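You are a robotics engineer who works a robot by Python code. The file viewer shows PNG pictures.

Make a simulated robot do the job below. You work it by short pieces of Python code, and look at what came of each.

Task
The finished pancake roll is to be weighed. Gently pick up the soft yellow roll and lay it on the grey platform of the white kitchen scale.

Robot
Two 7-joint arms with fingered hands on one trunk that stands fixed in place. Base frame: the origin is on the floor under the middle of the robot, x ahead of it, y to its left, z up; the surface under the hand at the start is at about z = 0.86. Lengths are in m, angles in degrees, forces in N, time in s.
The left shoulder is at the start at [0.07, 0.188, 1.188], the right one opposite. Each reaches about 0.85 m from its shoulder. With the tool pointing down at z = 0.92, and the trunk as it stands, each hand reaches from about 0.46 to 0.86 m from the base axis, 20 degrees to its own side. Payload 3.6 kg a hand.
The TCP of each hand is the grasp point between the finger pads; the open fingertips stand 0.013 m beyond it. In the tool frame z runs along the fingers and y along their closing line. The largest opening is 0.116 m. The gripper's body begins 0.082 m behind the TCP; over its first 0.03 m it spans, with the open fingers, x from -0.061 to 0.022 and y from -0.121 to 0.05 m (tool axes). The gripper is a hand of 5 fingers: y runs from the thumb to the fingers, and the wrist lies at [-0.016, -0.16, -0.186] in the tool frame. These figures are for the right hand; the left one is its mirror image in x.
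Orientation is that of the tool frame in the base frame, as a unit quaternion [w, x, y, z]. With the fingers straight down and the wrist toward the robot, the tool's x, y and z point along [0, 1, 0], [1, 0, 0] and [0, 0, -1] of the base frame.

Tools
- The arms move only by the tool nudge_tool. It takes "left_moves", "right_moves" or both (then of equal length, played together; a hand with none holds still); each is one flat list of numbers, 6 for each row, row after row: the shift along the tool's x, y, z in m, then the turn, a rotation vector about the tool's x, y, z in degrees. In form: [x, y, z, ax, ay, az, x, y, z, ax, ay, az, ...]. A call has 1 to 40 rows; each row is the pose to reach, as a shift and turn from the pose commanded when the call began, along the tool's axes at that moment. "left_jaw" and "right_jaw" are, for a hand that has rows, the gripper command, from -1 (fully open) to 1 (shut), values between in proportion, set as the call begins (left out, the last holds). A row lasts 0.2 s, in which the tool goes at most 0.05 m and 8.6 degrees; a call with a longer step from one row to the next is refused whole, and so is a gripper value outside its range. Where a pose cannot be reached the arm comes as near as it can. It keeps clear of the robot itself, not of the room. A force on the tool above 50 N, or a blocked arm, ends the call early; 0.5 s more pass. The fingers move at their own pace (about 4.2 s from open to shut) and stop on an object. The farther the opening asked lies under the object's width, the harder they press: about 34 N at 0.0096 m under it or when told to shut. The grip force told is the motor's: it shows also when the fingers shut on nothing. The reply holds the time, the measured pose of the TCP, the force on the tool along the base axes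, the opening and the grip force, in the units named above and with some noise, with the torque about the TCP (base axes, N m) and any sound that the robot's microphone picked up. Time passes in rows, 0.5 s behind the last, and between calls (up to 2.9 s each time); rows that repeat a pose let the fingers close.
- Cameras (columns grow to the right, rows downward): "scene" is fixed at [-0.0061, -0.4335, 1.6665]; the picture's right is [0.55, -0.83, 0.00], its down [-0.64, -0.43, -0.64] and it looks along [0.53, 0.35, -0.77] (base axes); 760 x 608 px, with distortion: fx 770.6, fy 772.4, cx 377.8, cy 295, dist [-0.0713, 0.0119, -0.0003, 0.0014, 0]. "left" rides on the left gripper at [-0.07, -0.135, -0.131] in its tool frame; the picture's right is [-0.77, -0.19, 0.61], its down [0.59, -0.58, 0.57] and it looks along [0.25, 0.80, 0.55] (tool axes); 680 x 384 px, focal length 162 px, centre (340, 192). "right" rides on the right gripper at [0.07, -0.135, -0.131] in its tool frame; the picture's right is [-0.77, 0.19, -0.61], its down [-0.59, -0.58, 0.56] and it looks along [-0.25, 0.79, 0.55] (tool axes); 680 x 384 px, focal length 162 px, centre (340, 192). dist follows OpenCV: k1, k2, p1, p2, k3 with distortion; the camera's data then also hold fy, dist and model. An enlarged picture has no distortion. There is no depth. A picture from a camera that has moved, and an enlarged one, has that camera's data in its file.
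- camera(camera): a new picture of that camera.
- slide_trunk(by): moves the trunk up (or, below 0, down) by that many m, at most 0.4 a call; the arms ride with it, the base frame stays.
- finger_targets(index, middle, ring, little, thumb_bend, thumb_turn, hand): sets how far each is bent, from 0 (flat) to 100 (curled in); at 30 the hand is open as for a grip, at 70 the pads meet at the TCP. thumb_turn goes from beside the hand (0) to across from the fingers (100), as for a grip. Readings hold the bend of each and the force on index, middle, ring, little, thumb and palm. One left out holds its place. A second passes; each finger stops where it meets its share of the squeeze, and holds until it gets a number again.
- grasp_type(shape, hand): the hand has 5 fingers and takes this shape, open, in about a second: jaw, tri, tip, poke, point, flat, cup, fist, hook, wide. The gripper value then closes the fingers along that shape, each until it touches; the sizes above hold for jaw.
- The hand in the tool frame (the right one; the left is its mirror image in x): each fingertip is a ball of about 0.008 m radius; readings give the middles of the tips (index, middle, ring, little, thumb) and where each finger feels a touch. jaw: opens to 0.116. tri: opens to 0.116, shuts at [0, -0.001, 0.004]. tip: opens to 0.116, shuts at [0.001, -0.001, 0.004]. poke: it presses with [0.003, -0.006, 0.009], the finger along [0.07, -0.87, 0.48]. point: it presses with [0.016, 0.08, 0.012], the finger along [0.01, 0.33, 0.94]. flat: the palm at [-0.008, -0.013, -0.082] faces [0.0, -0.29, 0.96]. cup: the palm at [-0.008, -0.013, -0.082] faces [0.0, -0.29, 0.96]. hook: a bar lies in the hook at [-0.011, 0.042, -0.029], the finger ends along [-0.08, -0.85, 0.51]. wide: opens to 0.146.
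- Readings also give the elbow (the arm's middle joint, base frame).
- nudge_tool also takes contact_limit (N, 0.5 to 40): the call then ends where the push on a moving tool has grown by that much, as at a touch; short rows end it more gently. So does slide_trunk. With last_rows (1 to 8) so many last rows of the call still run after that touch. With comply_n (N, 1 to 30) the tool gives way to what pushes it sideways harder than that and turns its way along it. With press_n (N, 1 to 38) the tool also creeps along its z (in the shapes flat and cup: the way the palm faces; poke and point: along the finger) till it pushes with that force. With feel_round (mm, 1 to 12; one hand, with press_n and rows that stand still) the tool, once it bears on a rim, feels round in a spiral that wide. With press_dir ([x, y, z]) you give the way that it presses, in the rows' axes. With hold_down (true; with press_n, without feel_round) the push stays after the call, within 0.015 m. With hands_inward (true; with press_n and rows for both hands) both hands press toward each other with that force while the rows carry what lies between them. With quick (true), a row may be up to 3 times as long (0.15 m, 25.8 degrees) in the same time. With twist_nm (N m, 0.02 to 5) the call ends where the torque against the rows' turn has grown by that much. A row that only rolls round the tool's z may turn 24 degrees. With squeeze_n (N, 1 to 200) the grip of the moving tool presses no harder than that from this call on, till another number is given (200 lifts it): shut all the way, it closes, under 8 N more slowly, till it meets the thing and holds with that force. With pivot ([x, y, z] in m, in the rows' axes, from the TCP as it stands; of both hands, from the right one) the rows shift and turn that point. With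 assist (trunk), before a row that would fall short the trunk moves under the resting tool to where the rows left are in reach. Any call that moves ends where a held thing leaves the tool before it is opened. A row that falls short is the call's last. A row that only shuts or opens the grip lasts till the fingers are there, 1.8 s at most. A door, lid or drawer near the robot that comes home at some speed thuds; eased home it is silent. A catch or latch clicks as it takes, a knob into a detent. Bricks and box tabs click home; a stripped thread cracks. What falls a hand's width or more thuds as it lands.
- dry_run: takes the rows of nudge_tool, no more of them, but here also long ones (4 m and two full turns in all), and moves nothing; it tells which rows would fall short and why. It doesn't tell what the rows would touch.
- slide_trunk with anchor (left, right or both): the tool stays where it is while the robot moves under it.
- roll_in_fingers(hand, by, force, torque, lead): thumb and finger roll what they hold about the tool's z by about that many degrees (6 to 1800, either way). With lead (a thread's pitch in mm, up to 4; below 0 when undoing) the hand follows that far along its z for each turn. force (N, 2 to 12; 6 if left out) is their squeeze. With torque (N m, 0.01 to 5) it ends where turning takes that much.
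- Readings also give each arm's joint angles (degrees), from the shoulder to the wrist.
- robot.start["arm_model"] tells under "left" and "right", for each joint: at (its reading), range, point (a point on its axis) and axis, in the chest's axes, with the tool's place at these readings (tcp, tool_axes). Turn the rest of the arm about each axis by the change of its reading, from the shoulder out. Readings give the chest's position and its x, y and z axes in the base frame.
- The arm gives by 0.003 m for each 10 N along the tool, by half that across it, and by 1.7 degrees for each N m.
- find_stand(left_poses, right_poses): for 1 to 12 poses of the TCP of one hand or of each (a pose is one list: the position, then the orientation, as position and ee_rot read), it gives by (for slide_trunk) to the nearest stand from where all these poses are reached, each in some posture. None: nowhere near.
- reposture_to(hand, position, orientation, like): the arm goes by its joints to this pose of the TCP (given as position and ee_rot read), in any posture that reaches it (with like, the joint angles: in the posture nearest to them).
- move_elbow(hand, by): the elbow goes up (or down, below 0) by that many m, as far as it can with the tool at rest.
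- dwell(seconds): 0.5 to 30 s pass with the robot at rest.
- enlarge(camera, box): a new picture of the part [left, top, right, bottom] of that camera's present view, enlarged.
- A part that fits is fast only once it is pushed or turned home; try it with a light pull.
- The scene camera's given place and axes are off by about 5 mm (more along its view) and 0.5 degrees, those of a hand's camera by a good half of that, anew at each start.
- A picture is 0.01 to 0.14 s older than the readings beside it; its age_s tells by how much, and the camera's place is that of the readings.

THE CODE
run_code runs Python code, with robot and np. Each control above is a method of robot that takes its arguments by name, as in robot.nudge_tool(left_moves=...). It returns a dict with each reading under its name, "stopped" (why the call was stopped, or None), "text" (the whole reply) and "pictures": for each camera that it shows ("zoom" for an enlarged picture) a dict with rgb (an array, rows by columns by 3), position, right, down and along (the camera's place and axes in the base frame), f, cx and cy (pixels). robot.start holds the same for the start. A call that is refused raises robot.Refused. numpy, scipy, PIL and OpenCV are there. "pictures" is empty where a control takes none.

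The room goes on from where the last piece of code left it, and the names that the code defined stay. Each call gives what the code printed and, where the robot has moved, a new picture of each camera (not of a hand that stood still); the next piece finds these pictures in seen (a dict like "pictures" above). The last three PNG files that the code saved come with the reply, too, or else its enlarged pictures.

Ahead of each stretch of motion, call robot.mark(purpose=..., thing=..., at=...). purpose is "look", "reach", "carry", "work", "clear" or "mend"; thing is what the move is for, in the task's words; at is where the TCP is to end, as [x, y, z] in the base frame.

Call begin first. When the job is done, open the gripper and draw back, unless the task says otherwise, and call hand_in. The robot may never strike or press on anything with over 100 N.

Request:
begin()

```text
The code runs in /workdir/runs/start0.
time: 0.0
left_position: [0.5988, 0.0083, 1.1347]
left_ee_rot: [-0.001, 0.706, 0.708, 0.0]
left_contact_force: [-0.2, 0.0, 0.7]
left_ft_torque: [0.03, -0.01, 0.0]
left_grip_width: 0.116
left_finger_force: 0.0
left_shape: jaw
left_bend: [30.0, 30.0, 30.0, 30.0, 30.0, 98.0]
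left_finger forces: [0.0, 0.0, 0.0, 0.0, 0.1, 0.1]
left_fingertips: [[-0.0097, 0.0666, 0.0045], [0.0094, 0.0665, 0.0052], [0.0278, 0.0664, 0.0003], [0.0444, 0.0659, -0.0204], [-0.0003, -0.0667, 0.004]]
left_joint angles: [74.7, 18.8, -20.9, 101.7, 19.7, -114.9, 42.7]
left_elbow: [0.3707, 0.2036, 1.1031]
right_position: [0.3733, -0.4677, 1.089]
right_ee_rot: [0.0, 0.707, 0.707, 0.0]
right_contact_force: [0.1, -0.9, 0.1]
right_ft_torque: [0.03, -0.03, -0.01]
right_grip_width: 0.1158
right_finger_force: 0.0
right_shape: jaw
right_bend: [30.0, 30.0, 30.0, 30.0, 30.0, 98.0]
right_finger forces: [0.0, 0.0, 0.1, 0.1, 0.0, 0.1]
right_fingertips: [[0.009, 0.0651, 0.005], [-0.0094, 0.066, 0.0047], [-0.0286, 0.0669, -0.0002], [-0.0437, 0.0661, -0.0202], [-0.0001, -0.0669, 0.0041]]
right_joint angles: [-31.8, 72.0, 64.5, 119.6, 87.2, -72.1, 7.5]
right_elbow: [-0.038, -0.4914, 1.131]
trunk travel left (down, up): [-0.371, 0.392]
chest position: [0.0304, -0.0007, 1.1774]
chest axes: [[0.995, 0.0002, -0.0997], [-0.0002, 1.0, 0.0004], [0.0997, -0.0003, 0.995]]
at 0 s; pictures: scene, right, left
```

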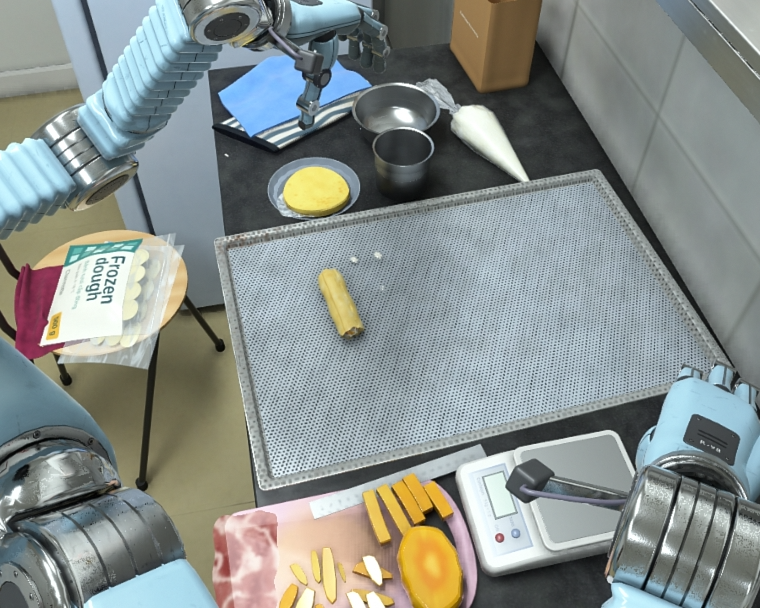

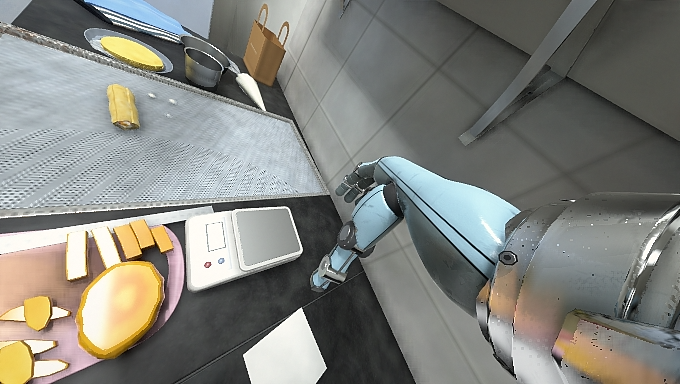

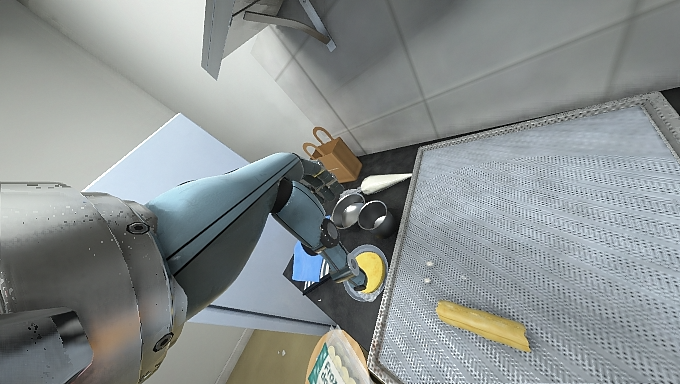

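```python
print(robot.start.keys())
for k,p in robot.start['pictures'].items():
    print(k,{a:b for a,b in p.items() if a!='rgb'})
print(robot.start['arm_model'])
z1=robot.enlarge(camera='scene',box=[290,245,400,355])
z2=robot.enlarge(camera='scene',box=[440,400,680,600])
z3=robot.enlarge(camera='right',box=[170,180,330,310])
for z in (z1,z2,z3):
    print({a:b for a,b in z['pictures']['zoom'].items() if a!='rgb'}, z['pictures']['zoom']['rgb'].shape)
```

```text
dict_keys(['stopped', 'text', 'time', 'left_position', 'left_ee_rot', 'left_contact_force', 'left_ft_torque', 'left_grip_width', 'left_finger_force', 'left_shape', 'left_bend', 'left_finger forces', 'left_fingertips', 'left_joint angles', 'left_elbow', 'right_position', 'right_ee_rot', 'right_contact_force', 'right_ft_torque', 'right_grip_width', 'right_finger_force', 'right_shape', 'right_bend', 'right_finger forces', 'right_fingertips', 'right_joint angles', 'right_elbow', 'trunk travel left (down, up)', 'chest position', 'chest axes', 'pictures', 'arm_model'])
scene {'position': array([-0.0061, -0.4335,  1.6665]), 'right': array([ 0.5536, -0.8328,  0.    ]), 'down': array([-0.6411, -0.4262, -0.6382]), 'along': array([ 0.5315,  0.3533, -0.7698]), 'f': 770.6, 'cx': 377.8, 'cy': 295.0, 'fy': 772.4, 'dist': array([-0.0713,  0.0119, -0.0003,  0.0014,  0.    ]), 'model': 'radial', 'age_s': 0.02}
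right {'position': array([ 0.2368, -0.3993,  1.2207]), 'right': array([ 0.1864, -0.7688,  0.6117]), 'down': array([-0.5765, -0.5898, -0.5656]), 'along': array([ 0.7956, -0.2473, -0.5531]), 'f': 162.3, 'cx': 340.0, 'cy': 192.0, 'age_s': 0.025}
left {'position': array([ 0.4668, -0.0619,  1.2674]), 'right': array([-0.1885, -0.7687, -0.6112]), 'down': array([-0.5778,  0.5901, -0.5639]), 'along': array([ 0.7941,  0.247 , -0.5554]), 'f': 162.3, 'cx': 340.0, 'cy': 192.0, 'age_s': 0.047}
{'left': {'at': [74.69, 18.8, -20.94, 101.68, 19.72, -114.92, 42.71], 'range': [[-66.0, 170.0], [-23.0, 147.0], [-147.0, 147.0], [2.0, 144.0], [-164.0, 164.0], [-115.0, 115.0], [-172.0, 172.0]], 'point': [[0.0197, 0.125, 0.0001], [0.0391, 0.1887, 0.0142], [0.1293, 0.1985, -0.0086], [0.3474, 0.2036, -0.0399], [0.3815, 0.1464, 0.0301], [0.3924, 0.0259, 0.1841], [0.4367, 0.026, 0.1515]], 'axis': [[0.0, -0.9554, -0.2952], [0.2638, -0.2847, 0.9216], [-0.9642, -0.1047, 0.2437], [-0.0689, -0.7883, -0.6115], [-0.0556, 0.615, -0.7865], [-0.4011, -0.7352, -0.5465], [-0.8058, -0.0006, 0.5922]], 'slides': [False, False, False, False, False, False, False], 'tcp': [0.5702, 0.0099, 0.0146], 'tool_axes': [[-0.0008, 1.0, -0.0001], [0.9951, 0.0008, 0.0991], [0.0991, 0.0, -0.9951]]}, 'right': {'at': [-31.84, 71.96, 64.52, 119.55, 87.18, -72.08, 7.54], 'range': [[-66.0, 170.0], [-23.0, 147.0], [-147.0, 147.0], [2.0, 144.0], [-164.0, 164.0], [-115.0, 115.0], [-172.0, 172.0]], 'point': [[0.0197, -0.1242, 0.0001], [0.0091, -0.1913, 0.0031], [-0.0194, -0.2779, -0.0181], [-0.0639, -0.491, -0.052], [0.0135, -0.5083, 0.0032], [0.1714, -0.4836, 0.1164], [0.2158, -0.4836, 0.0838]], 'axis': [[-0.0001, -0.9552, 0.2959], [-0.8497, 0.1561, 0.5037], [-0.3043, -0.9253, -0.2265], [-0.5817, -0.0078, 0.8134], [0.8063, 0.1264, 0.5779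], [0.0786, -0.9911, 0.1071], [0.806, -0.0001, -0.592]], 'slides': [False, False, False, False, False, False, False], 'tcp': [0.3493, -0.4674, -0.0531], 'tool_axes': [[-0.0009, 1.0, -0.0014], [0.9951, 0.0011, 0.0994], [0.0994, -0.0013, -0.9951]]}}
{'position': array([-0.0061, -0.4335,  1.6665]), 'right': array([ 0.5536, -0.8328,  0.    ]), 'down': array([-0.6411, -0.4262, -0.6382]), 'along': array([ 0.5315,  0.3533, -0.7698]), 'f': 4250.2, 'cx': 561.0, 'cy': 275.6, 'age_s': 0.02} (607, 760, 3)
{'position': array([-0.0061, -0.4335,  1.6665]), 'right': array([ 0.5536, -0.8328,  0.    ]), 'down': array([-0.6411, -0.4262, -0.6382]), 'along': array([ 0.5315,  0.3533, -0.7698]), 'f': 2270.5, 'cx': -166.1, 'cy': -309.2, 'age_s': 0.02} (607, 760, 3)
{'position': array([ 0.2368, -0.3993,  1.2207]), 'right': array([ 0.1864, -0.7688,  0.6117]), 'down': array([-0.5765, -0.5898, -0.5656]), 'along': array([ 0.7956, -0.2473, -0.5531]), 'f': 479.5, 'cx': 605.8, 'cy': 35.4, 'age_s': 0.025} (384, 680, 3)
at 0 s; pictures: 002_zoom.png, 003_zoom.png, 004_zoom.png
```

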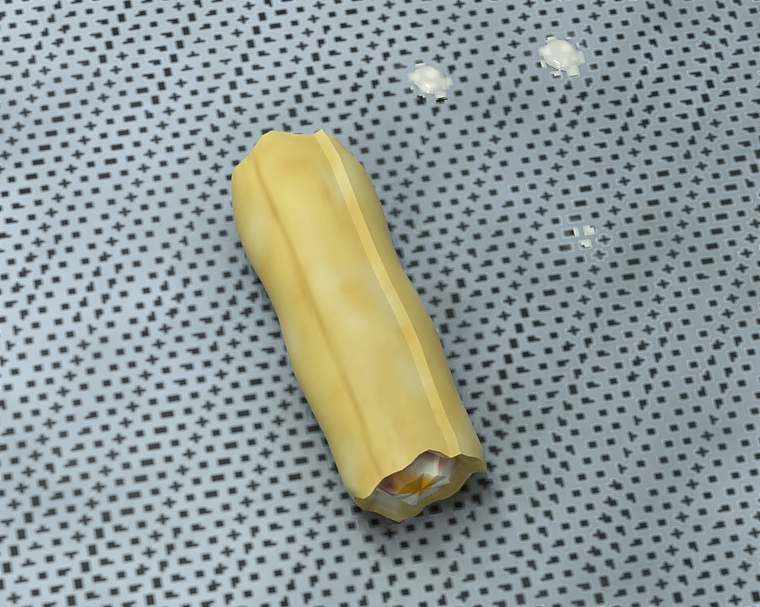

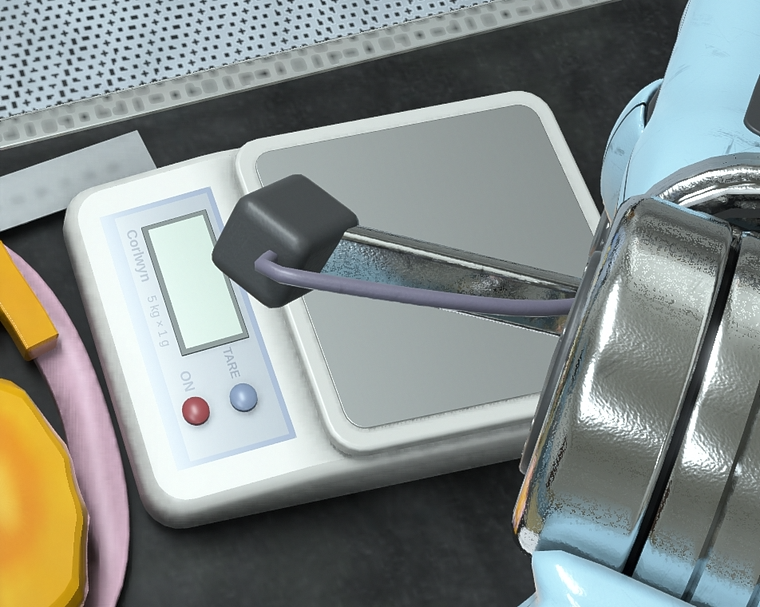

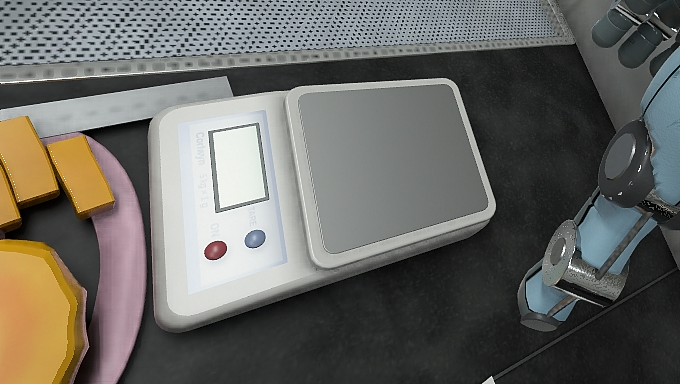

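```python
z4=robot.enlarge(camera='right',box=[85,70,175,140])
z5=robot.enlarge(camera='left',box=[415,255,545,375])
Z={i+1:z['pictures']['zoom'] for i,z in enumerate((z1,z2,z3,z4,z5))}
for i in (4,5): print({a:b for a,b in Z[i].items() if a!='rgb'}, Z[i]['rgb'].shape)
```

```text
{'position': array([ 0.2368, -0.3993,  1.2207]), 'right': array([ 0.1864, -0.7688,  0.6117]), 'down': array([-0.5765, -0.5898, -0.5656]), 'along': array([ 0.7956, -0.2473, -0.5531]), 'f': 890.6, 'cx': 1492.0, 'cy': 669.3, 'age_s': 0.025} (384, 680, 3)
{'position': array([ 0.4668, -0.0619,  1.2674]), 'right': array([-0.1885, -0.7687, -0.6112]), 'down': array([-0.5778,  0.5901, -0.5639]), 'along': array([ 0.7941,  0.247 , -0.5554]), 'f': 519.5, 'cx': -108.0, 'cy': -201.6, 'age_s': 0.047} (384, 680, 3)
at 0 s; pictures: 005_zoom.png, 006_zoom.png
```

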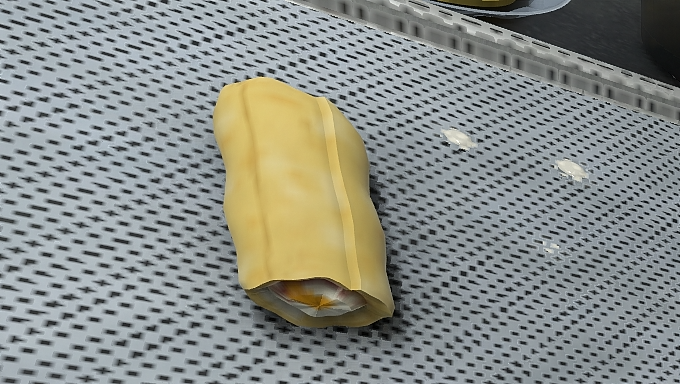

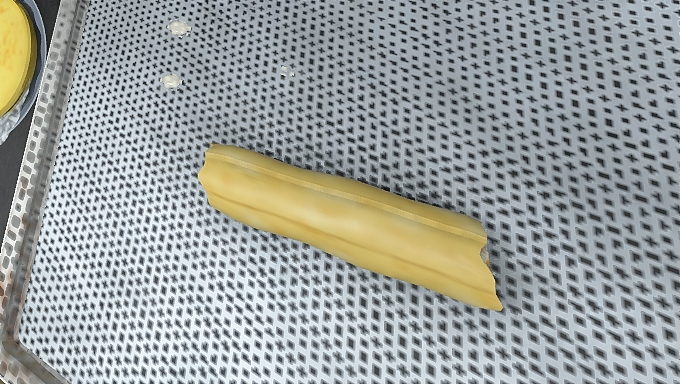

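```python
import cv2
from scipy.spatial.transform import Rotation as Rot
np.set_printoptions(precision=4,suppress=True)
def ray(c,u,v):
    if 'dist' in c:
        K=np.array([[c['f'],0,c['cx']],[0,c['fy'],c['cy']],[0,0,1]])
        x,y=cv2.undistortPoints(np.array([[[u,v]]],float),K,np.array(c['dist']))[0,0]
    else:
        x,y=(u-c['cx'])/c['f'],(v-c['cy'])/c['f']
    d=c['right']*x+c['down']*y+c['along']
    return np.array(c['position']),d/np.linalg.norm(d)
def tri(obs):
    A=np.zeros((3,3));b=np.zeros(3);rs=[ray(*o) for o in obs]
    for p,d in rs:
        M=np.eye(3)-np.outer(d,d);A+=M;b+=M@p
    X=np.linalg.solve(A,b)
    return X,[round(float(np.linalg.norm(np.cross(X-p,d))),4) for p,d in rs]
def onz(c,u,v,z):
    p,d=ray(c,u,v);return p+d*(z-p[2])/d[2]
def proj(c,X):
    d=np.array(X)-c['position'];x,y,z=d@c['right'],d@c['down'],d@c['along'];x/=z;y/=z
    if 'dist' in c:
        k1,k2,p1,p2,k3=c['dist'];r=x*x+y*y;f=1+k1*r+k2*r*r
        x,y=x*f+2*p1*x*y+p2*(r+2*x*x),y*f+p1*(r+2*y*y)+2*p2*x*y
    return np.array([x*c['f']+c['cx'],y*c.get('fy',c['f'])+c['cy']])
print('drop1',tri([(Z[1],430,79),(Z[4],458,139),(Z[5],171,81)]))
print('drop2',tri([(Z[1],561,55),(Z[4],571,170),(Z[5],179,28)]))
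print('drop3',tri([(Z[1],584,236),(Z[4],551,247),(Z[5],287,71)]))
print('seam far',tri([(Z[1],322,130),(Z[4],326,98),(Z[5],211,146)]))
print('seam near',tri([(Z[1],455,455),(Z[4],357,290),(Z[5],487,238)]))
print('crease near',tri([(Z[1],381,483),(Z[4],272,281),(Z[5],495,290)]))
print('platform TL',tri([(Z[2],256,157),(Z[3],300,95)]))
print('platform TR',tri([(Z[2],531,106),(Z[3],451,85)]))
print('platform BL',tri([(Z[2],354,427),(Z[3],327,253)]))
print('red',tri([(Z[2],196,411),(Z[3],215,250)]))
print('blue',tri([(Z[2],244,397),(Z[3],255,239)]))
print('lcd',tri([(Z[2],142,227),(Z[3],208,130)]),tri([(Z[2],182,355),(Z[3],216,212)]))
```

```text
drop1 (array([ 0.5955, -0.0043,  0.8563]), [0.0094, 0.0051, 0.0045])
drop2 (array([ 0.6203, -0.0284,  0.8575]), [0.0094, 0.0052, 0.0044])
drop3 (array([ 0.5725, -0.0669,  0.858 ]), [0.0094, 0.0052, 0.0043])
seam far (array([ 0.5498, -0.0059,  0.8803]), [0.0108, 0.0044, 0.0066])
seam near (array([ 0.4849, -0.0881,  0.8787]), [0.0089, 0.0048, 0.0043])
crease near (array([ 0.471 , -0.0768,  0.8759]), [0.009, 0.0048, 0.0045])
platform TL (array([ 0.444 , -0.3376,  0.867 ]), [0.0044, 0.0044])
platform TR (array([ 0.4694, -0.4187,  0.9435]), [0.0015, 0.0015])
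platform BL (array([ 0.3573, -0.4164,  0.8841]), [0.0034, 0.0034])
red (array([ 0.3529, -0.3623,  0.828 ]), [0.0023, 0.0023])
blue (array([ 0.3638, -0.3764,  0.8388]), [0.003, 0.003])
lcd (array([ 0.4274, -0.3002,  0.7932]), [0.0017, 0.0017]) (array([ 0.3808, -0.3441,  0.8024]), [0.0019, 0.0019])
at 0 s; pictures: none, as the robot has not moved
```

```python
print('drop1',tri([(Z[4],458,139),(Z[5],171,81)]))
print('drop2',tri([(Z[4],571,170),(Z[5],179,28)]))
print('drop3',tri([(Z[4],551,247),(Z[5],287,71)]))
print('seam far',tri([(Z[4],326,98),(Z[5],211,146)]))
print('seam near',tri([(Z[4],357,290),(Z[5],487,238)]))
print('crease near',tri([(Z[4],272,281),(Z[5],495,290)]))
from PIL import Image
P=robot.start['pictures']
for k in P:
    Image.fromarray(P[k]['rgb']).resize((P[k]['rgb'].shape[1]*2,P[k]['rgb'].shape[0]*2),Image.LANCZOS).save(f's_{k}.png')
```

```text
drop1 (array([ 0.5975, -0.0088,  0.8578]), [0.0006, 0.0006])
drop2 (array([ 0.623 , -0.0324,  0.858 ]), [0.0005, 0.0005])
drop3 (array([ 0.5752, -0.0708,  0.8588]), [0.0005, 0.0005])
seam far (array([ 0.552 , -0.0115,  0.8825]), [0.0008, 0.0008])
seam near (array([ 0.4871, -0.0921,  0.88  ]), [0.0005, 0.0005])
crease near (array([ 0.4733, -0.0809,  0.8782]), [0.0004, 0.0004])
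at 0 s; pictures: s_scene.png, s_right.png, s_left.png
```

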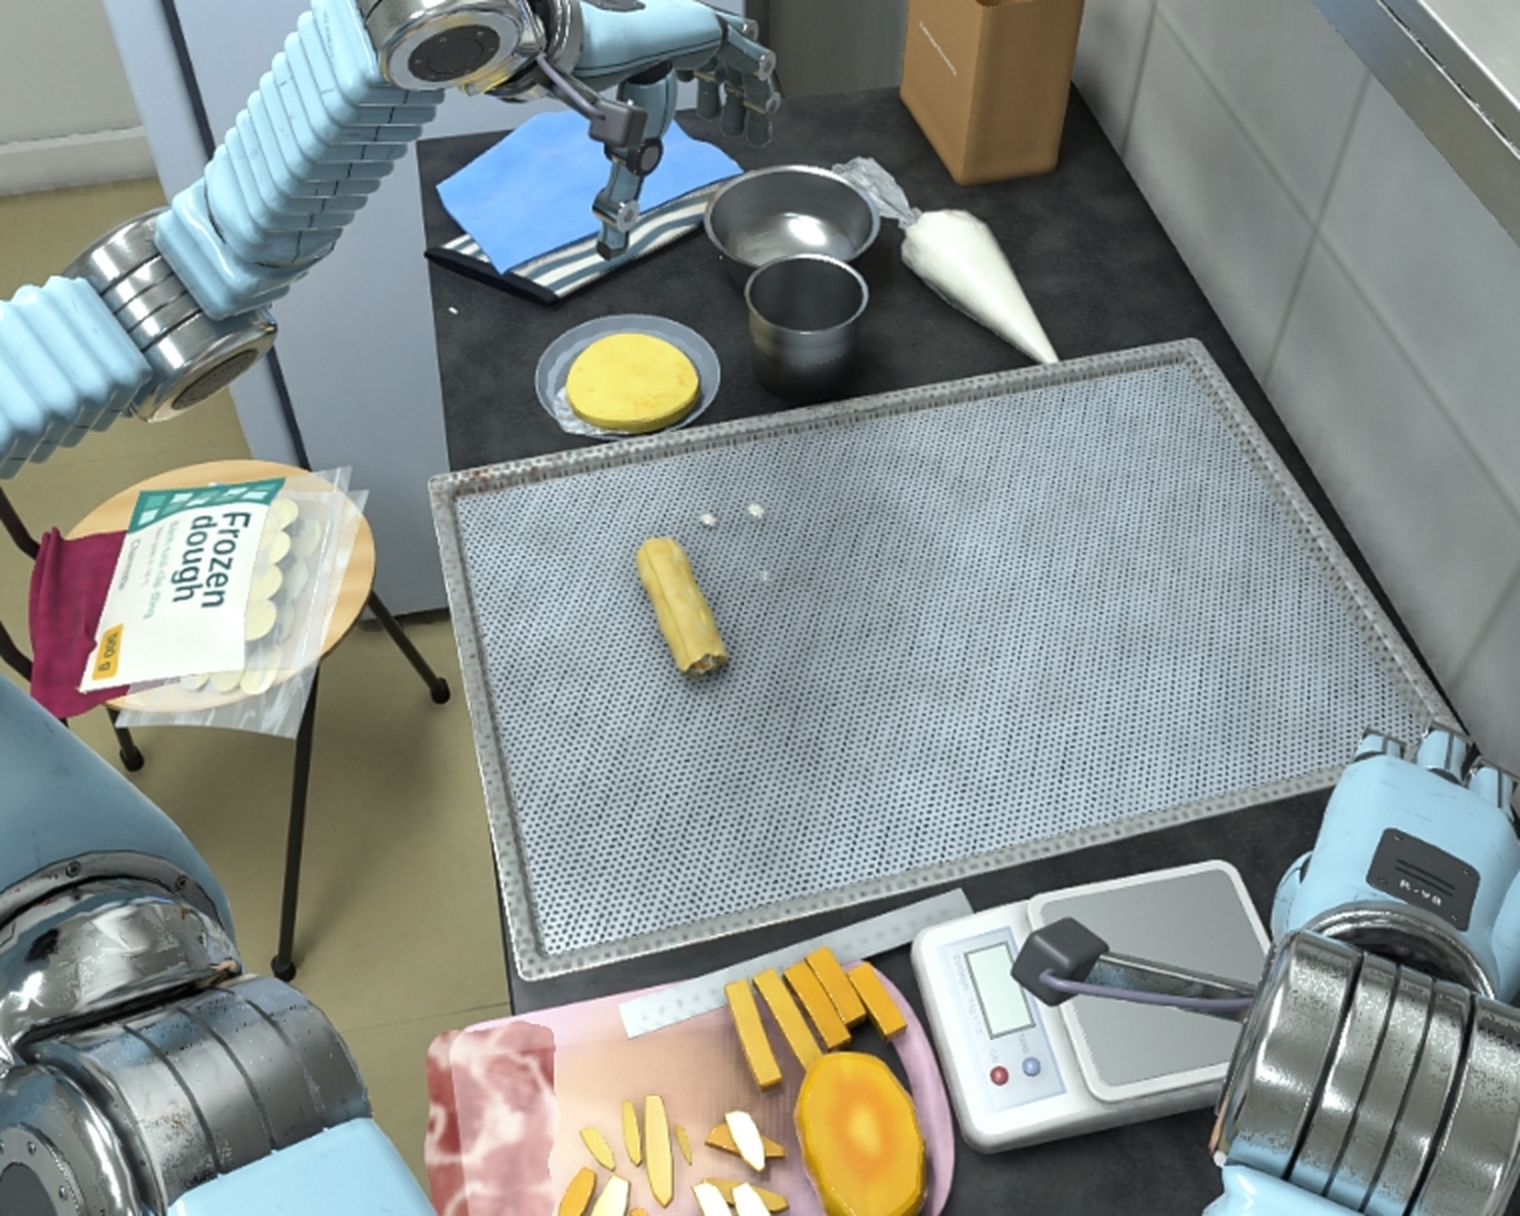

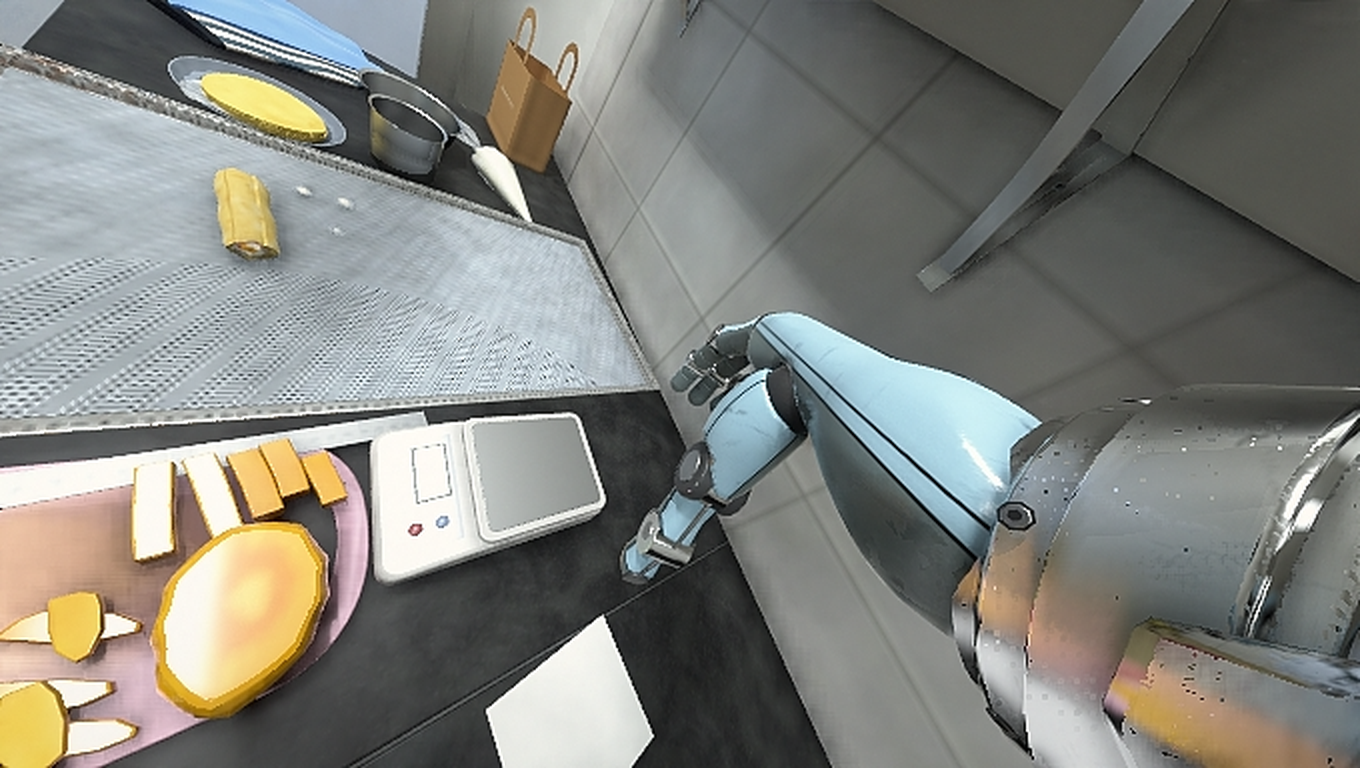

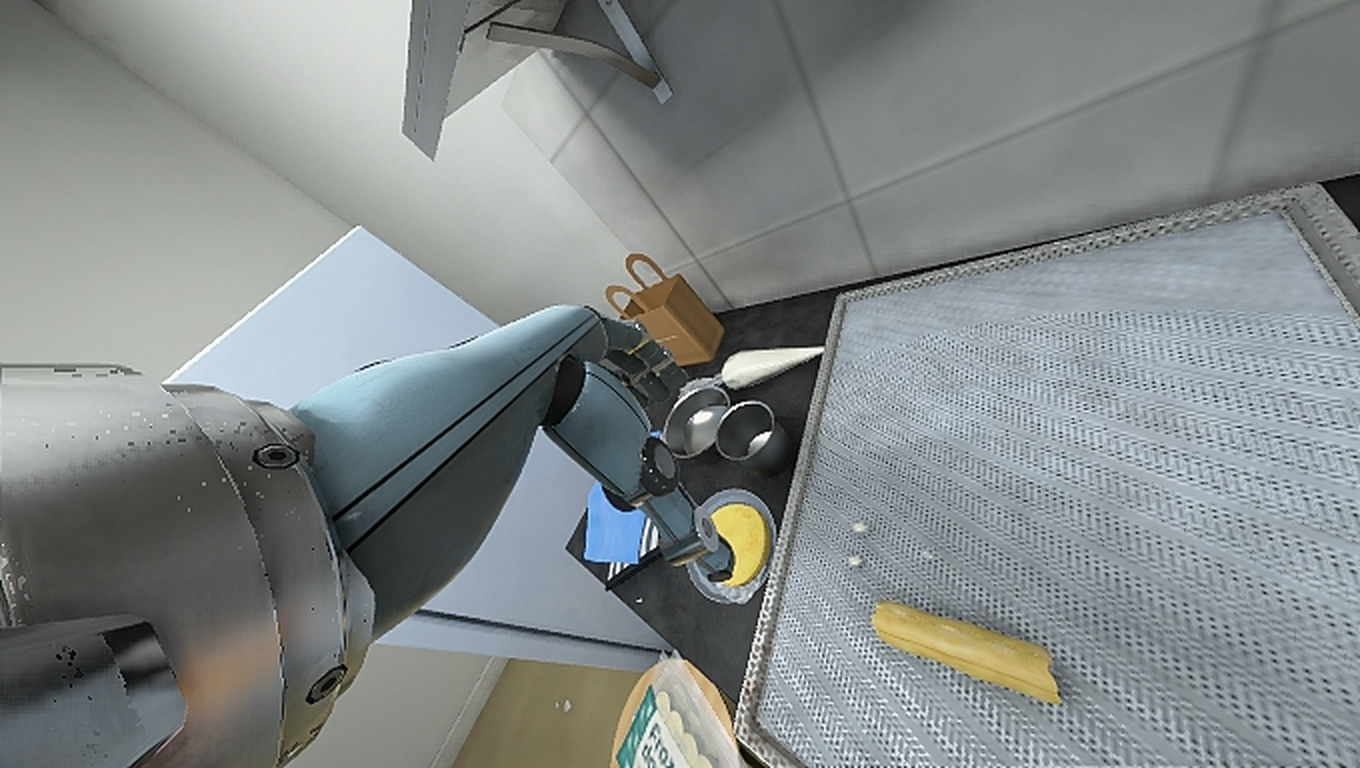

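```python
from scipy.optimize import least_squares
def corr(c,d):
    c=dict(c);R=Rot.from_rotvec(d[3:]).as_matrix()
    c['position']=c['position']+d[:3]
    for k in('right','down','along'):c[k]=R@c[k]
    return c
cam={1:'s',2:'s',3:'r',4:'r',5:'l'}
Z['S']=P['scene'];Z['R']=P['right'];Z['L']=P['left'];cam.update(S='s',R='r',L='l')
pts={'d1':[(1,430,79),(4,458,139),(5,171,81)],'d2':[(1,561,55),(4,571,170),(5,179,28)],'d3':[(1,584,236),(4,551,247),(5,287,71)],
'sf':[(1,322,130),(4,326,98),(5,211,146)],'sn':[(1,455,455),(4,357,290),(5,487,238)],'cn':[(1,381,483),(4,272,281),(5,495,290)],
'red':[(2,196,411),(3,215,250)],'blue':[(2,244,397),(3,255,239)],'l1':[(2,142,227),(3,208,130)],'l2':[(2,182,355),(3,216,212)],'l3':[(2,206,209),(3,259,123)],'l4':[(2,249,338),(3,269,200)],
'ruler':[(2,136,130),(3,227,76)],'traycorner':[('S',599,169.5),('R',292,120),('L',418.5,146.5)],'mango':[(2,27,350),(3,79,213)]}
names=list(pts)
def res(x):
    D={k:x[6*i:6*i+6] for i,k in enumerate('srl')};r=[]
    for k,s in zip('srl',(1,.55,.55)):
        r+=list(D[k][:3]/(0.004*s))+list(D[k][3:]/np.radians(.4*s))
    for j,n in enumerate(names):
        X=x[18+3*j:21+3*j]
        for i,u,v in pts[n]:
            r+=list((proj(corr(Z[i],D[cam[i]]),X)-[u,v])/(1.0 if i in('S','R','L',3) else 4 if i==1 else 2))
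    return np.array(r)
x0=np.r_[np.zeros(18),np.concatenate([tri([(Z[i],u,v) for i,u,v in pts[n]])[0] for n in names])]
s=least_squares(res,x0,x_scale=0.01);print(s.cost)
D={k:s.x[6*i:6*i+6] for i,k in enumerate('srl')};print(D)
for j,n in enumerate(names):print(n,s.x[18+3*j:21+3*j])
C={i:corr(Z[i],D[cam[i]]) for i in Z}
for z in (0.875,0.885,0.895):
    print(z,[onz(C[3],u,v,z)[:2] for u,v in [(298,93),(452,84),(490,208),(325,256)]])
    print(z,[onz(C[2],u,v,z)[:2] for u,v in [(250,152),(535,101),(350,432)]])
for u,v in [(232,190),(285,345),(345,490),(372,180),(420,300),(486,465),(293,133),(425,490)]:
    print((u,v),onz(C[1],u,v,0.869))
def quat(yaw,pitch=0):
    R=Rot.from_euler('z',yaw,degrees=True)*Rot.from_euler('y',pitch,degrees=True)*Rot.from_matrix(np.array([[0,1,0],[1,0,0],[0,0,-1.]]))
    q=R.as_quat();return [q[3],q[0],q[1],q[2]]
for hand in('left','right'):
  for ps in ([[0.513,-0.047,0.875]+quat(-39)],[[0.43,-0.42,0.905]+quat(-39)],[[0.43,-0.42,0.905]+quat(-50)]):
    print(hand,ps[0][:3],robot.find_stand(**{hand+'_poses':ps})['text'])
```

```text
8.3035020539997
{'s': array([ 0.0018, -0.    , -0.0036, -0.0034, -0.0053, -0.0102]), 'r': array([-0.0012, -0.0014,  0.0014, -0.0004,  0.0012,  0.0022]), 'l': array([ 0.0006,  0.0014, -0.0003,  0.0018,  0.0002,  0.0005])}
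d1 [ 0.5986 -0.0066  0.8556]
d2 [ 0.6242 -0.0302  0.8557]
d3 [ 0.5762 -0.0688  0.8561]
sf [ 0.5526 -0.0077  0.8797]
sn [ 0.4877 -0.0902  0.8776]
cn [ 0.4737 -0.0789  0.8754]
red [ 0.3353 -0.3708  0.8829]
blue [ 0.3462 -0.3833  0.8896]
l1 [ 0.3858 -0.3221  0.8867]
l2 [ 0.3522 -0.357   0.8805]
l3 [ 0.4052 -0.3388  0.8859]
l4 [ 0.3671 -0.375   0.8892]
ruler [ 0.4367 -0.296   0.8568]
traycorner [ 0.9599 -0.2261  0.868 ]
mango [ 0.3276 -0.3077  0.87  ]
0.875 [array([ 0.4426, -0.3404]), array([ 0.5264, -0.4262]), array([ 0.4437, -0.5054]), array([ 0.36  , -0.4208])]
0.875 [array([ 0.4425, -0.3406]), array([ 0.5241, -0.4245]), array([ 0.3619, -0.4199])]
0.885 [array([ 0.4367, -0.3421]), array([ 0.518 , -0.4255]), array([ 0.4377, -0.5024]), array([ 0.3564, -0.4202])]
0.885 [array([ 0.4368, -0.3417]), array([ 0.5174, -0.4246]), array([ 0.3572, -0.4201])]
0.895 [array([ 0.4307, -0.3439]), array([ 0.5097, -0.4247]), array([ 0.4317, -0.4994]), array([ 0.3528, -0.4197])]
0.895 [array([ 0.4311, -0.3429]), array([ 0.5107, -0.4248]), array([ 0.3526, -0.4202])]
(232, 190) [0.5314 0.0062 0.869 ]
(285, 345) [ 0.4985 -0.0332  0.869 ]
(345, 490) [ 0.4707 -0.0701  0.869 ]
(372, 180) [ 0.5531 -0.0208  0.869 ]
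(420, 300) [ 0.5278 -0.0524  0.869 ]
(486, 465) [ 0.4949 -0.0936  0.869 ]
(293, 133) [0.5551 0.0046 0.869 ]
(425, 490) [ 0.481  -0.0857  0.869 ]
left [0.513, -0.047, 0.875] by: 0.0
left [0.43, -0.42, 0.905] by: None
left [0.43, -0.42, 0.905] by: -0.1
right [0.513, -0.047, 0.875] by: 0.0
right [0.43, -0.42, 0.905] by: 0.0
right [0.43, -0.42, 0.905] by: 0.0
at 0 s; pictures: scene
```

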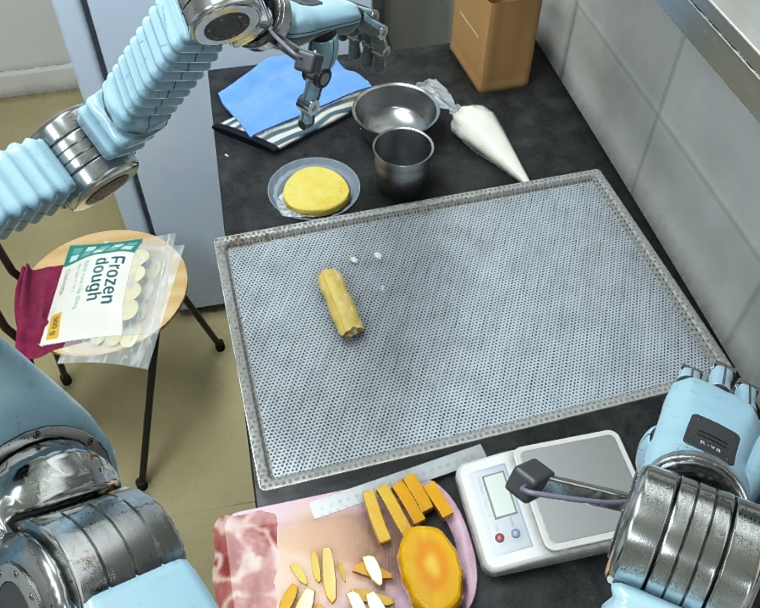

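```python
def Rq(q): return Rot.from_quat([q[1],q[2],q[3],q[0]])
def Ry(yaw,pitch=0): return Rq(quat(yaw,pitch))
def rows(p0,R0,poses):
    out=[]
    for p,R in poses:
        out+=list(R0.inv().apply(np.array(p)-p0))+list((R0.inv()*R).as_rotvec(degrees=True))
    return [float(a) for a in out]
cur_p=np.array(robot.start['right_position']);cur_R=Rq(robot.start['right_ee_rot'])
for pitch in (0,10,20):
  for yaw in (-39.5,):
    ps=[([0.47,-0.22,1.0],Ry(yaw*.6,pitch*.6)),([0.517,-0.041,0.94],Ry(yaw,pitch)),([0.517,-0.041,0.873],Ry(yaw,pitch)),([0.517,-0.041,0.95],Ry(yaw,pitch)),([0.434,-0.422,0.96],Ry(-1,pitch)),([0.434,-0.422,0.90],Ry(-1,pitch))]
    r=robot.dry_run(right_moves=rows(cur_p,cur_R,ps));print(pitch,yaw,r['text'])
AM=robot.start['arm_model'];cp=np.array(robot.start['chest position']);cA=np.array(robot.start['chest axes']).T
def fk(hand,q):
    m=AM[hand];R=np.eye(3);t=np.zeros(3);J=[]
    for a,a0,p,ax in zip(q,m['at'],m['point'],m['axis']):
        p=np.array(p);J.append(R@p+t)
        r=Rot.from_rotvec(np.array(ax)*np.radians(a-a0)).as_matrix()
        t=R@(p-r@p)+t;R=R@r
    return cp+cA@(R@np.array(m['tcp'])+t),cA@R@np.array(m['tool_axes']).T,np.array([cp+cA@j for j in J])
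print(fk('left',AM['left']['at']));print(fk('right',AM['right']['at']))
def ik(hand,p,R,q0):
    lo,hi=np.array(AM[hand]['range']).T
    def f(q):
        a,b,_=fk(hand,q);return np.r_[(a-p)*1000,(Rot.from_matrix(b)*R.inv()).as_rotvec(degrees=True)*3,(q-q0)*0.01]
    s=least_squares(f,np.clip(q0,lo+.1,hi-.1),bounds=(lo,hi));return s.x,np.linalg.norm(s.fun[:6])
q=np.array(AM['right']['at'])
for p,R in [([0.47,-0.22,1.0],Ry(-24)),([0.517,-0.041,0.94],Ry(-39.5)),([0.517,-0.041,0.873],Ry(-39.5))]:
    q,e=ik('right',np.array(p),R,q);print(q,e,fk('right',q)[2][3:])
```

```text
0 -39.5 right hand would fall short: row 2, 3, 4, 5 (row 2: joint 1, 2 at its end (1 is at the shoulder); short by 0.162 m and 13.0 degrees; another posture of the arm reaches the last pose; with assist the robot looks for a place from which the rows are in reach)
right fingertips at the last pose, as now bent (base frame): [[0.499, -0.414, 0.896], [0.499, -0.433, 0.896], [0.498, -0.451, 0.901], [0.498, -0.467, 0.921], [0.366, -0.421, 0.897]]
10 -39.5 every row is in reach
right fingertips at the last pose, as now bent (base frame): [[0.497, -0.414, 0.885], [0.497, -0.433, 0.885], [0.497, -0.451, 0.89], [0.501, -0.467, 0.909], [0.366, -0.421, 0.909]]
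20 -39.5 every row is in reach
right fingertips at the last pose, as now bent (base frame): [[0.493, -0.414, 0.874], [0.493, -0.433, 0.874], [0.495, -0.451, 0.878], [0.501, -0.467, 0.897], [0.369, -0.421, 0.92]]
(array([0.5992, 0.0093, 1.1351]), array([[-0.001 ,  1.    , -0.0006],
       [ 1.    ,  0.001 ,  0.0003],
       [ 0.0004, -0.0006, -1.    ]]), array([[0.05  , 0.1243, 1.1756],
       [0.0707, 0.188 , 1.1877],
       [0.1582, 0.1978, 1.156 ],
       [0.372 , 0.203 , 1.1031],
       [0.413 , 0.1458, 1.1694],
       [0.4392, 0.0252, 1.3215],
       [0.48  , 0.0253, 1.2846]]))
(array([ 0.3728, -0.468 ,  1.0896]), array([[-0.0012,  1.    , -0.0003],
       [ 1.    ,  0.0013, -0.001 ],
       [-0.0009, -0.0003, -1.    ]]), array([[ 0.05  , -0.1249,  1.1755],
       [ 0.0398, -0.192 ,  1.1795],
       [ 0.0093, -0.2786,  1.1612],
       [-0.0383, -0.4917,  1.1318],
       [ 0.0443, -0.509 ,  1.179 ],
       [ 0.2126, -0.4843,  1.2759],
       [ 0.2536, -0.4843,  1.2391]]))
[-65.8786 138.0668  69.757  134.9003  49.9184 -78.4179 114.74  ] 0.008986478122535366 [[ 0.2175 -0.4123  1.3088]
 [ 0.2686 -0.3389  1.2723]
 [ 0.3171 -0.1697  1.1863]
 [ 0.3545 -0.1864  1.1495]]
[-66.     147.      69.0885 127.3839  53.7017 -58.2696 129.9819] 118.54072656197822 [[ 0.2519 -0.378   1.3099]
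 [ 0.3018 -0.3054  1.2701]
 [ 0.3477 -0.1399  1.176 ]
 [ 0.3831 -0.1395  1.1338]]
[-66.     147.      59.571  127.185   46.5583 -49.1582 135.0815] 143.77792431234568 [[ 0.2518 -0.3806  1.3059]
 [ 0.3017 -0.3165  1.2536]
 [ 0.3477 -0.1653  1.1379]
 [ 0.3814 -0.1622  1.0944]]
at 0 s; pictures: scene
```

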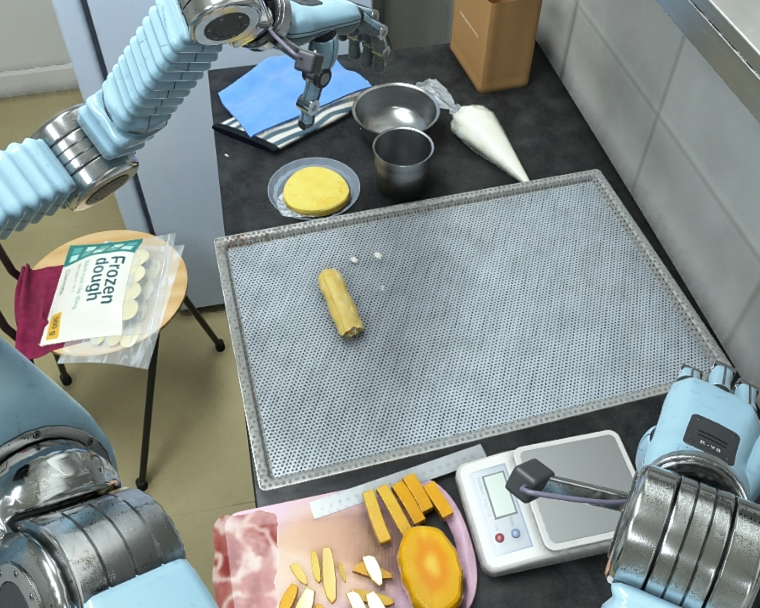

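```python
rng=np.random.default_rng(0)
def family(hand,p,R,n=40):
    lo,hi=np.array(AM[hand]['range']).T;out=[]
    for i in range(n):
        q,e=ik(hand,np.array(p),R,rng.uniform(lo,hi))
        if e<1: out.append(q)
    out.sort(key=lambda q:(q[5]>0,fk(hand,q)[2][3][2]))
    for q in out: print(np.round(q),'elbow',np.round(fk(hand,q)[2][3],3),'margin',round(min((q-lo).min(),(hi-q).min())))
    return out
print('right at roll');F=family('right',[0.517,-0.041,0.873],Ry(-39.5))
print('right at scale');F2=family('right',[0.434,-0.422,0.90],Ry(-1),20)
print('left at scale');F3=family('left',[0.434,-0.422,0.90],Ry(-46),20)
```

```text
right at roll
[  29.  -13.  -25.  103.  -49. -105.   52.] elbow [ 0.184 -0.096  0.906] margin 10
[ 25. -23. -18. 103. -59. -96.  46.] elbow [ 0.154 -0.052  0.913] margin 0
[ 25. -23. -18. 103. -59. -96.  46.] elbow [ 0.154 -0.052  0.913] margin 0
[ 25. -23. -18. 103. -59. -96.  46.] elbow [ 0.154 -0.052  0.913] margin 0
[  76.   28.  -79.  105.   34. -115.  125.] elbow [ 0.367 -0.238  1.099] margin 0
[  76.   28.  -79.  105.   34. -115.  125.] elbow [ 0.367 -0.238  1.099] margin 0
[  76.   28.  -79.  105.   34. -115.  125.] elbow [ 0.367 -0.238  1.099] margin 0
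[  77.   28.  -81.  105.   36. -114.  127.] elbow [ 0.369 -0.237  1.106] margin 1
[  90.   29.  -95.  105.   49. -105.  138.] elbow [ 0.382 -0.22   1.167] margin 10
[ 100.   27. -106.  105.   57.  -95.  145.] elbow [ 0.384 -0.195  1.216] margin 20
[ 132.    2. -143.  104.   85.  -52.  159.] elbow [ 0.317 -0.037  1.328] margin 4
[  25.  -23.  -18.  103.  121.   96. -134.] elbow [ 0.155 -0.052  0.913] margin 0
[  25.  -23.  -18.  103.  121.   96. -134.] elbow [ 0.155 -0.052  0.913] margin 0
[  36.   -1.  -34.  103.  145.  115. -116.] elbow [ 0.227 -0.148  0.915] margin 0
[  76.   28.  -79.  105. -146.  115.  -55.] elbow [ 0.367 -0.238  1.099] margin 0
[  76.   28.  -79.  105. -146.  115.  -55.] elbow [ 0.367 -0.238  1.099] margin 0
[  76.   28.  -79.  105. -146.  115.  -55.] elbow [ 0.367 -0.238  1.099] margin 0
[  76.   28.  -79.  105. -146.  115.  -55.] elbow [ 0.367 -0.238  1.099] margin 0
[  99.   27. -105.  105. -123.   96.  -36.] elbow [ 0.385 -0.197  1.212] margin 19
[ 109.   23. -116.  105. -115.   85.  -30.] elbow [ 0.378 -0.163  1.257] margin 30
[ 118.   17. -126.  104. -108.   75.  -26.] elbow [ 0.364 -0.123  1.292] margin 21
[ 136.   -3. -147.  103.  -90.   46.  -20.] elbow [ 0.299 -0.011  1.33 ] margin 0
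right at scale
[  20.   11.   55.  123.   31. -103.  -32.] elbow [ 0.15  -0.267  0.886] margin 12
[  44.   -0.   78.  124.   10. -113.  -61.] elbow [ 0.257 -0.191  0.933] margin 2
[ -4.  37.  33. 122.  49. -77.  -3.] elbow [ 0.029 -0.394  0.936] margin 22
[ 117.  119. -147.  122.   22.  -18.   75.] elbow [ 0.045 -0.492  1.254] margin 0
[  91.  116. -124.  123.   12.  -17.   89.] elbow [ 0.057 -0.49   1.271] margin 21
[ 111.   29.  142.  122.  -47.  -83. -140.] elbow [ 0.37  -0.239  1.275] margin 5
[  79.  115. -112.  124.    9.  -17.   94.] elbow [ 0.061 -0.489  1.275] margin 20
[ 55. 115. -89. 124.   4. -17. 101.] elbow [ 0.067 -0.487  1.283] margin 20
[ 30. 115. -64. 123.  -0. -17. 108.] elbow [ 0.073 -0.484  1.29 ] margin 21
[-32. 135. -18. 120. -46. -27. 172.] elbow [ 0.154 -0.429  1.35 ] margin 0
[  -0.   32.   37.  122. -133.   83.  172.] elbow [ 0.047 -0.371  0.918] margin 0
[ 76.   2. 109. 124. 161. 110.  81.] elbow [ 0.356 -0.159  1.061] margin 3
[ 90.   9. 123. 123. 149. 103.  65.] elbow [ 0.38  -0.171  1.138] margin 12
[ 117.  119. -147.  122. -158.   18. -105.] elbow [ 0.045 -0.492  1.254] margin 0
[ 105.  117. -136.  123. -164.   18.  -97.] elbow [ 0.052 -0.491  1.264] margin 0
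[ 104.  117. -136.  123. -164.   18.  -97.] elbow [ 0.052 -0.491  1.264] margin 0
[117.  38. 147. 122. 130.  74.  32.] elbow [ 0.35  -0.272  1.312] margin 0
[117.  38. 147. 122. 130.  74.  32.] elbow [ 0.35  -0.272  1.312] margin 0
[-22. 126. -21. 121. 148.  20. -29.] elbow [ 0.116 -0.457  1.328] margin 16
[-40. 147. -19. 120. 127.  38.   8.] elbow [ 0.201 -0.388  1.363] margin 0
left at scale
[ 77. -23. -58.  55.  20. -60.  44.] elbow [ 0.28  -0.012  1.067] margin 0
[ 77. -23. -58.  55.  20. -60.  44.] elbow [ 0.28  -0.012  1.067] margin 0
[ 77. -23. -58.  55.  20. -60.  44.] elbow [ 0.28  -0.012  1.067] margin 0
[ 77. -23. -58.  55.  20. -60.  44.] elbow [ 0.28  -0.012  1.067] margin 0
[ 77. -23. -58.  55.  20. -60.  44.] elbow [ 0.28  -0.012  1.067] margin 0
[ 77. -23. -58.  55.  20. -60.  44.] elbow [ 0.28  -0.012  1.067] margin 0
[ 77. -23. -58.  55.  20. -60.  44.] elbow [ 0.28  -0.012  1.067] margin 0
[ 83. -20. -66.  55.  28. -58.  51.] elbow [ 0.294 -0.009  1.09 ] margin 3
[ 111.  -17. -100.   55.   59.  -39.   77.] elbow [ 0.299 -0.031  1.197] margin 6
[  99.  -16.  -86.   55. -134.   48. -113.] elbow [ 0.309 -0.015  1.152] margin 7
[ 122.  -20. -113.   55. -109.   29.  -95.] elbow [ 0.278 -0.05   1.228] margin 3
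[ 129.  -23. -122.   55.  -99.   22.  -91.] elbow [ 0.256 -0.065  1.243] margin 0
at 0 s; pictures: none, as the robot has not moved
```

```python
def smooth(t): return t*t*(3-2*t)
def bez(ctrl,s):
    c=np.array(ctrl,float)
    while len(c)>1: c=c[:-1]*(1-s)+c[1:]*s
    return c[0]
def path(ctrl,n):
    return [(b[:3],Ry(b[3])) for b in (bez(ctrl,smooth((i+1)/n)) for i in range(n))]
def sim(hand,ps,q,every=3):
    for i,(p,R) in enumerate(ps):
        q,e=ik(hand,np.array(p),R,np.array(q))
        if i%every==every-1 or i==len(ps)-1: print('  ',np.round(q),round(e,1),np.round(fk(hand,q)[2][3],3),np.round(fk(hand,q)[2][5],3))
    return q
lp=np.array(robot.start['left_position']);lR=Rq(robot.start['left_ee_rot'])
n=20
L=path([[*lp,0],[0.60,0.15,1.15,-10]],12);L+= [L[-1]]*(n-12)
sim('left',L[:12],AM['left']['at'])
pre=[0.5195,-0.038,0.92,-39.5]
cands={'a':[[*cur_p,0],[0.48,-0.33,1.0,0],[0.53,-0.10,0.98,-20],pre],
'b':[[*cur_p,0],[0.54,-0.38,0.98,5],[0.53,-0.10,0.97,-10],pre],
'c':[[*cur_p,0],[0.45,-0.3,1.0,-13],[0.51,-0.08,0.98,-30],pre]}
for k,c in cands.items():
    ps=path(c,n);print(k);sim('right',ps,AM['right']['at'])
    r=robot.dry_run(right_moves=rows(cur_p,cur_R,ps),left_moves=rows(lp,lR,L));print(r['text'],list(r.keys()))
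print(onz(C['S'],208,70,.854),onz(C['S'],256,500,.854))
```

```text
[  73.   21.  -19.  104.   22. -114.   40.] 0.0 [0.37  0.22  1.099] [0.439 0.051 1.323]
   [  70.   27.  -12.  107.   28. -113.   33.] 0.0 [0.361 0.257 1.093] [0.441 0.109 1.329]
   [  66.   32.   -6.  107.   34. -111.   26.] 0.0 [0.35  0.29  1.089] [0.444 0.167 1.334]
   [  65.   34.   -3.  107.   37. -110.   23.] 0.0 [0.344 0.304 1.089] [0.445 0.194 1.336]
a
   [-31.  74.  59. 123.  83. -68.  15.] 0.0 [-0.028 -0.495  1.138] [ 0.232 -0.457  1.26 ]
   [-25.  85.  41. 131.  67. -61.  40.] 0.0 [ 0.019 -0.505  1.174] [ 0.274 -0.377  1.226]
   [-38. 128.  35. 135.  45. -51. 101.] 0.0 [ 0.151 -0.438  1.338] [ 0.318 -0.252  1.191]
   [-66. 147.  67. 127.  48. -68. 116.] 17.8 [ 0.252 -0.378  1.309] [ 0.348 -0.145  1.168]
   [-66. 147.  67. 127.  49. -59. 124.] 84.7 [ 0.252 -0.378  1.309] [ 0.351 -0.146  1.168]
   [-66. 147.  66. 127.  51. -55. 130.] 120.8 [ 0.252 -0.379  1.309] [ 0.35  -0.147  1.165]
   [-66. 147.  66. 127.  51. -55. 131.] 127.5 [ 0.252 -0.379  1.309] [ 0.349 -0.148  1.164]
every row is in reach
left fingertips at the last pose, as now bent (base frame): [[0.664, 0.131, 1.146], [0.667, 0.149, 1.146], [0.67, 0.167, 1.151], [0.673, 0.183, 1.171], [0.535, 0.163, 1.147]]
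right fingertips at the last pose, as now bent (base frame): [[0.575, -0.073, 0.916], [0.563, -0.088, 0.916], [0.551, -0.102, 0.921], [0.541, -0.114, 0.941], [0.466, 0.004, 0.917]] ['stopped', 'text', 'every row is in reach', 'left fingertips at the last pose, as now bent (base frame)', 'right fingertips at the last pose, as now bent (base frame)', 'pictures']
b
   [-30.  75.  57. 120.  83. -66.  12.] 0.0 [-0.022 -0.497  1.14 ] [ 0.242 -0.468  1.257]
   [-23.  87.  36. 124.  71. -55.  32.] 0.0 [ 0.029 -0.506  1.179] [ 0.298 -0.406  1.217]
   [-40. 128.  32. 127.  43. -40.  94.] 0.0 [ 0.151 -0.443  1.331] [ 0.343 -0.288  1.179]
   [-66. 147.  63. 125.  44. -62. 113.] 9.8 [ 0.252 -0.38   1.307] [ 0.361 -0.159  1.155]
   [-66. 147.  66. 126.  47. -57. 123.] 80.6 [ 0.252 -0.379  1.308] [ 0.353 -0.15   1.162]
   [-66. 147.  66. 127.  51. -55. 130.] 120.0 [ 0.252 -0.379  1.309] [ 0.35  -0.148  1.164]
   [-66. 147.  66. 127.  51. -55. 131.] 127.5 [ 0.252 -0.379  1.309] [ 0.349 -0.148  1.164]
every row is in reach
left fingertips at the last pose, as now bent (base frame): [[0.664, 0.131, 1.146], [0.667, 0.149, 1.146], [0.67, 0.167, 1.151], [0.673, 0.183, 1.171], [0.535, 0.163, 1.147]]
right fingertips at the last pose, as now bent (base frame): [[0.575, -0.073, 0.916], [0.563, -0.088, 0.916], [0.551, -0.102, 0.921], [0.541, -0.114, 0.941], [0.466, 0.004, 0.917]] ['stopped', 'text', 'every row is in reach', 'left fingertips at the last pose, as now bent (base frame)', 'right fingertips at the last pose, as now bent (base frame)', 'pictures']
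c
   [-32.  74.  60. 126.  80. -69.  19.] 0.0 [-0.031 -0.494  1.137] [ 0.226 -0.446  1.26 ]
   [-26.  87.  42. 138.  61. -67.  54.] 0.0 [ 0.022 -0.505  1.182] [ 0.26  -0.345  1.226]
   [-40. 135.  41. 139.  48. -63. 114.] 0.0 [ 0.177 -0.414  1.352] [ 0.302 -0.209  1.191]
   [-66. 147.  70. 130.  51. -72. 122.] 34.0 [ 0.252 -0.378  1.31 ] [ 0.335 -0.135  1.176]
   [-66. 147.  68. 128.  52. -61. 127.] 93.0 [ 0.252 -0.378  1.31 ] [ 0.345 -0.141  1.173]
   [-66. 147.  67. 127.  52. -56. 131.] 122.3 [ 0.252 -0.379  1.309] [ 0.349 -0.146  1.166]
   [-66. 147.  66. 127.  51. -55. 131.] 127.5 [ 0.252 -0.379  1.309] [ 0.349 -0.148  1.164]
right hand would fall short: row 11, 12, 13, 14, 15, 16, 17, 18, 19, 20 (row 11: joint 1, 2 at its end (1 is at the shoulder); short by 0.013 m and 1.0 degrees; another posture of the arm reaches the last pose; with assist the robot looks for a place from which the rows are in reach)
left fingertips at the last pose, as now bent (base frame): [[0.664, 0.131, 1.146], [0.667, 0.149, 1.146], [0.67, 0.167, 1.151], [0.673, 0.183, 1.171], [0.535, 0.163, 1.147]]
right fingertips at the last pose, as now bent (base frame): [[0.575, -0.073, 0.916], [0.563, -0.088, 0.916], [0.551, -0.102, 0.921], [0.541, -0.114, 0.941], [0.466, 0.004, 0.917]] ['stopped', 'text', 'right hand would fall short', 'left fingertips at the last pose, as now bent (base frame)', 'right fingertips at the last pose, as now bent (base frame)', 'pictures']
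[0.8402 0.4797 0.854 ] [ 0.2371 -0.1187  0.854 ]
at 0 s; pictures: scene
```

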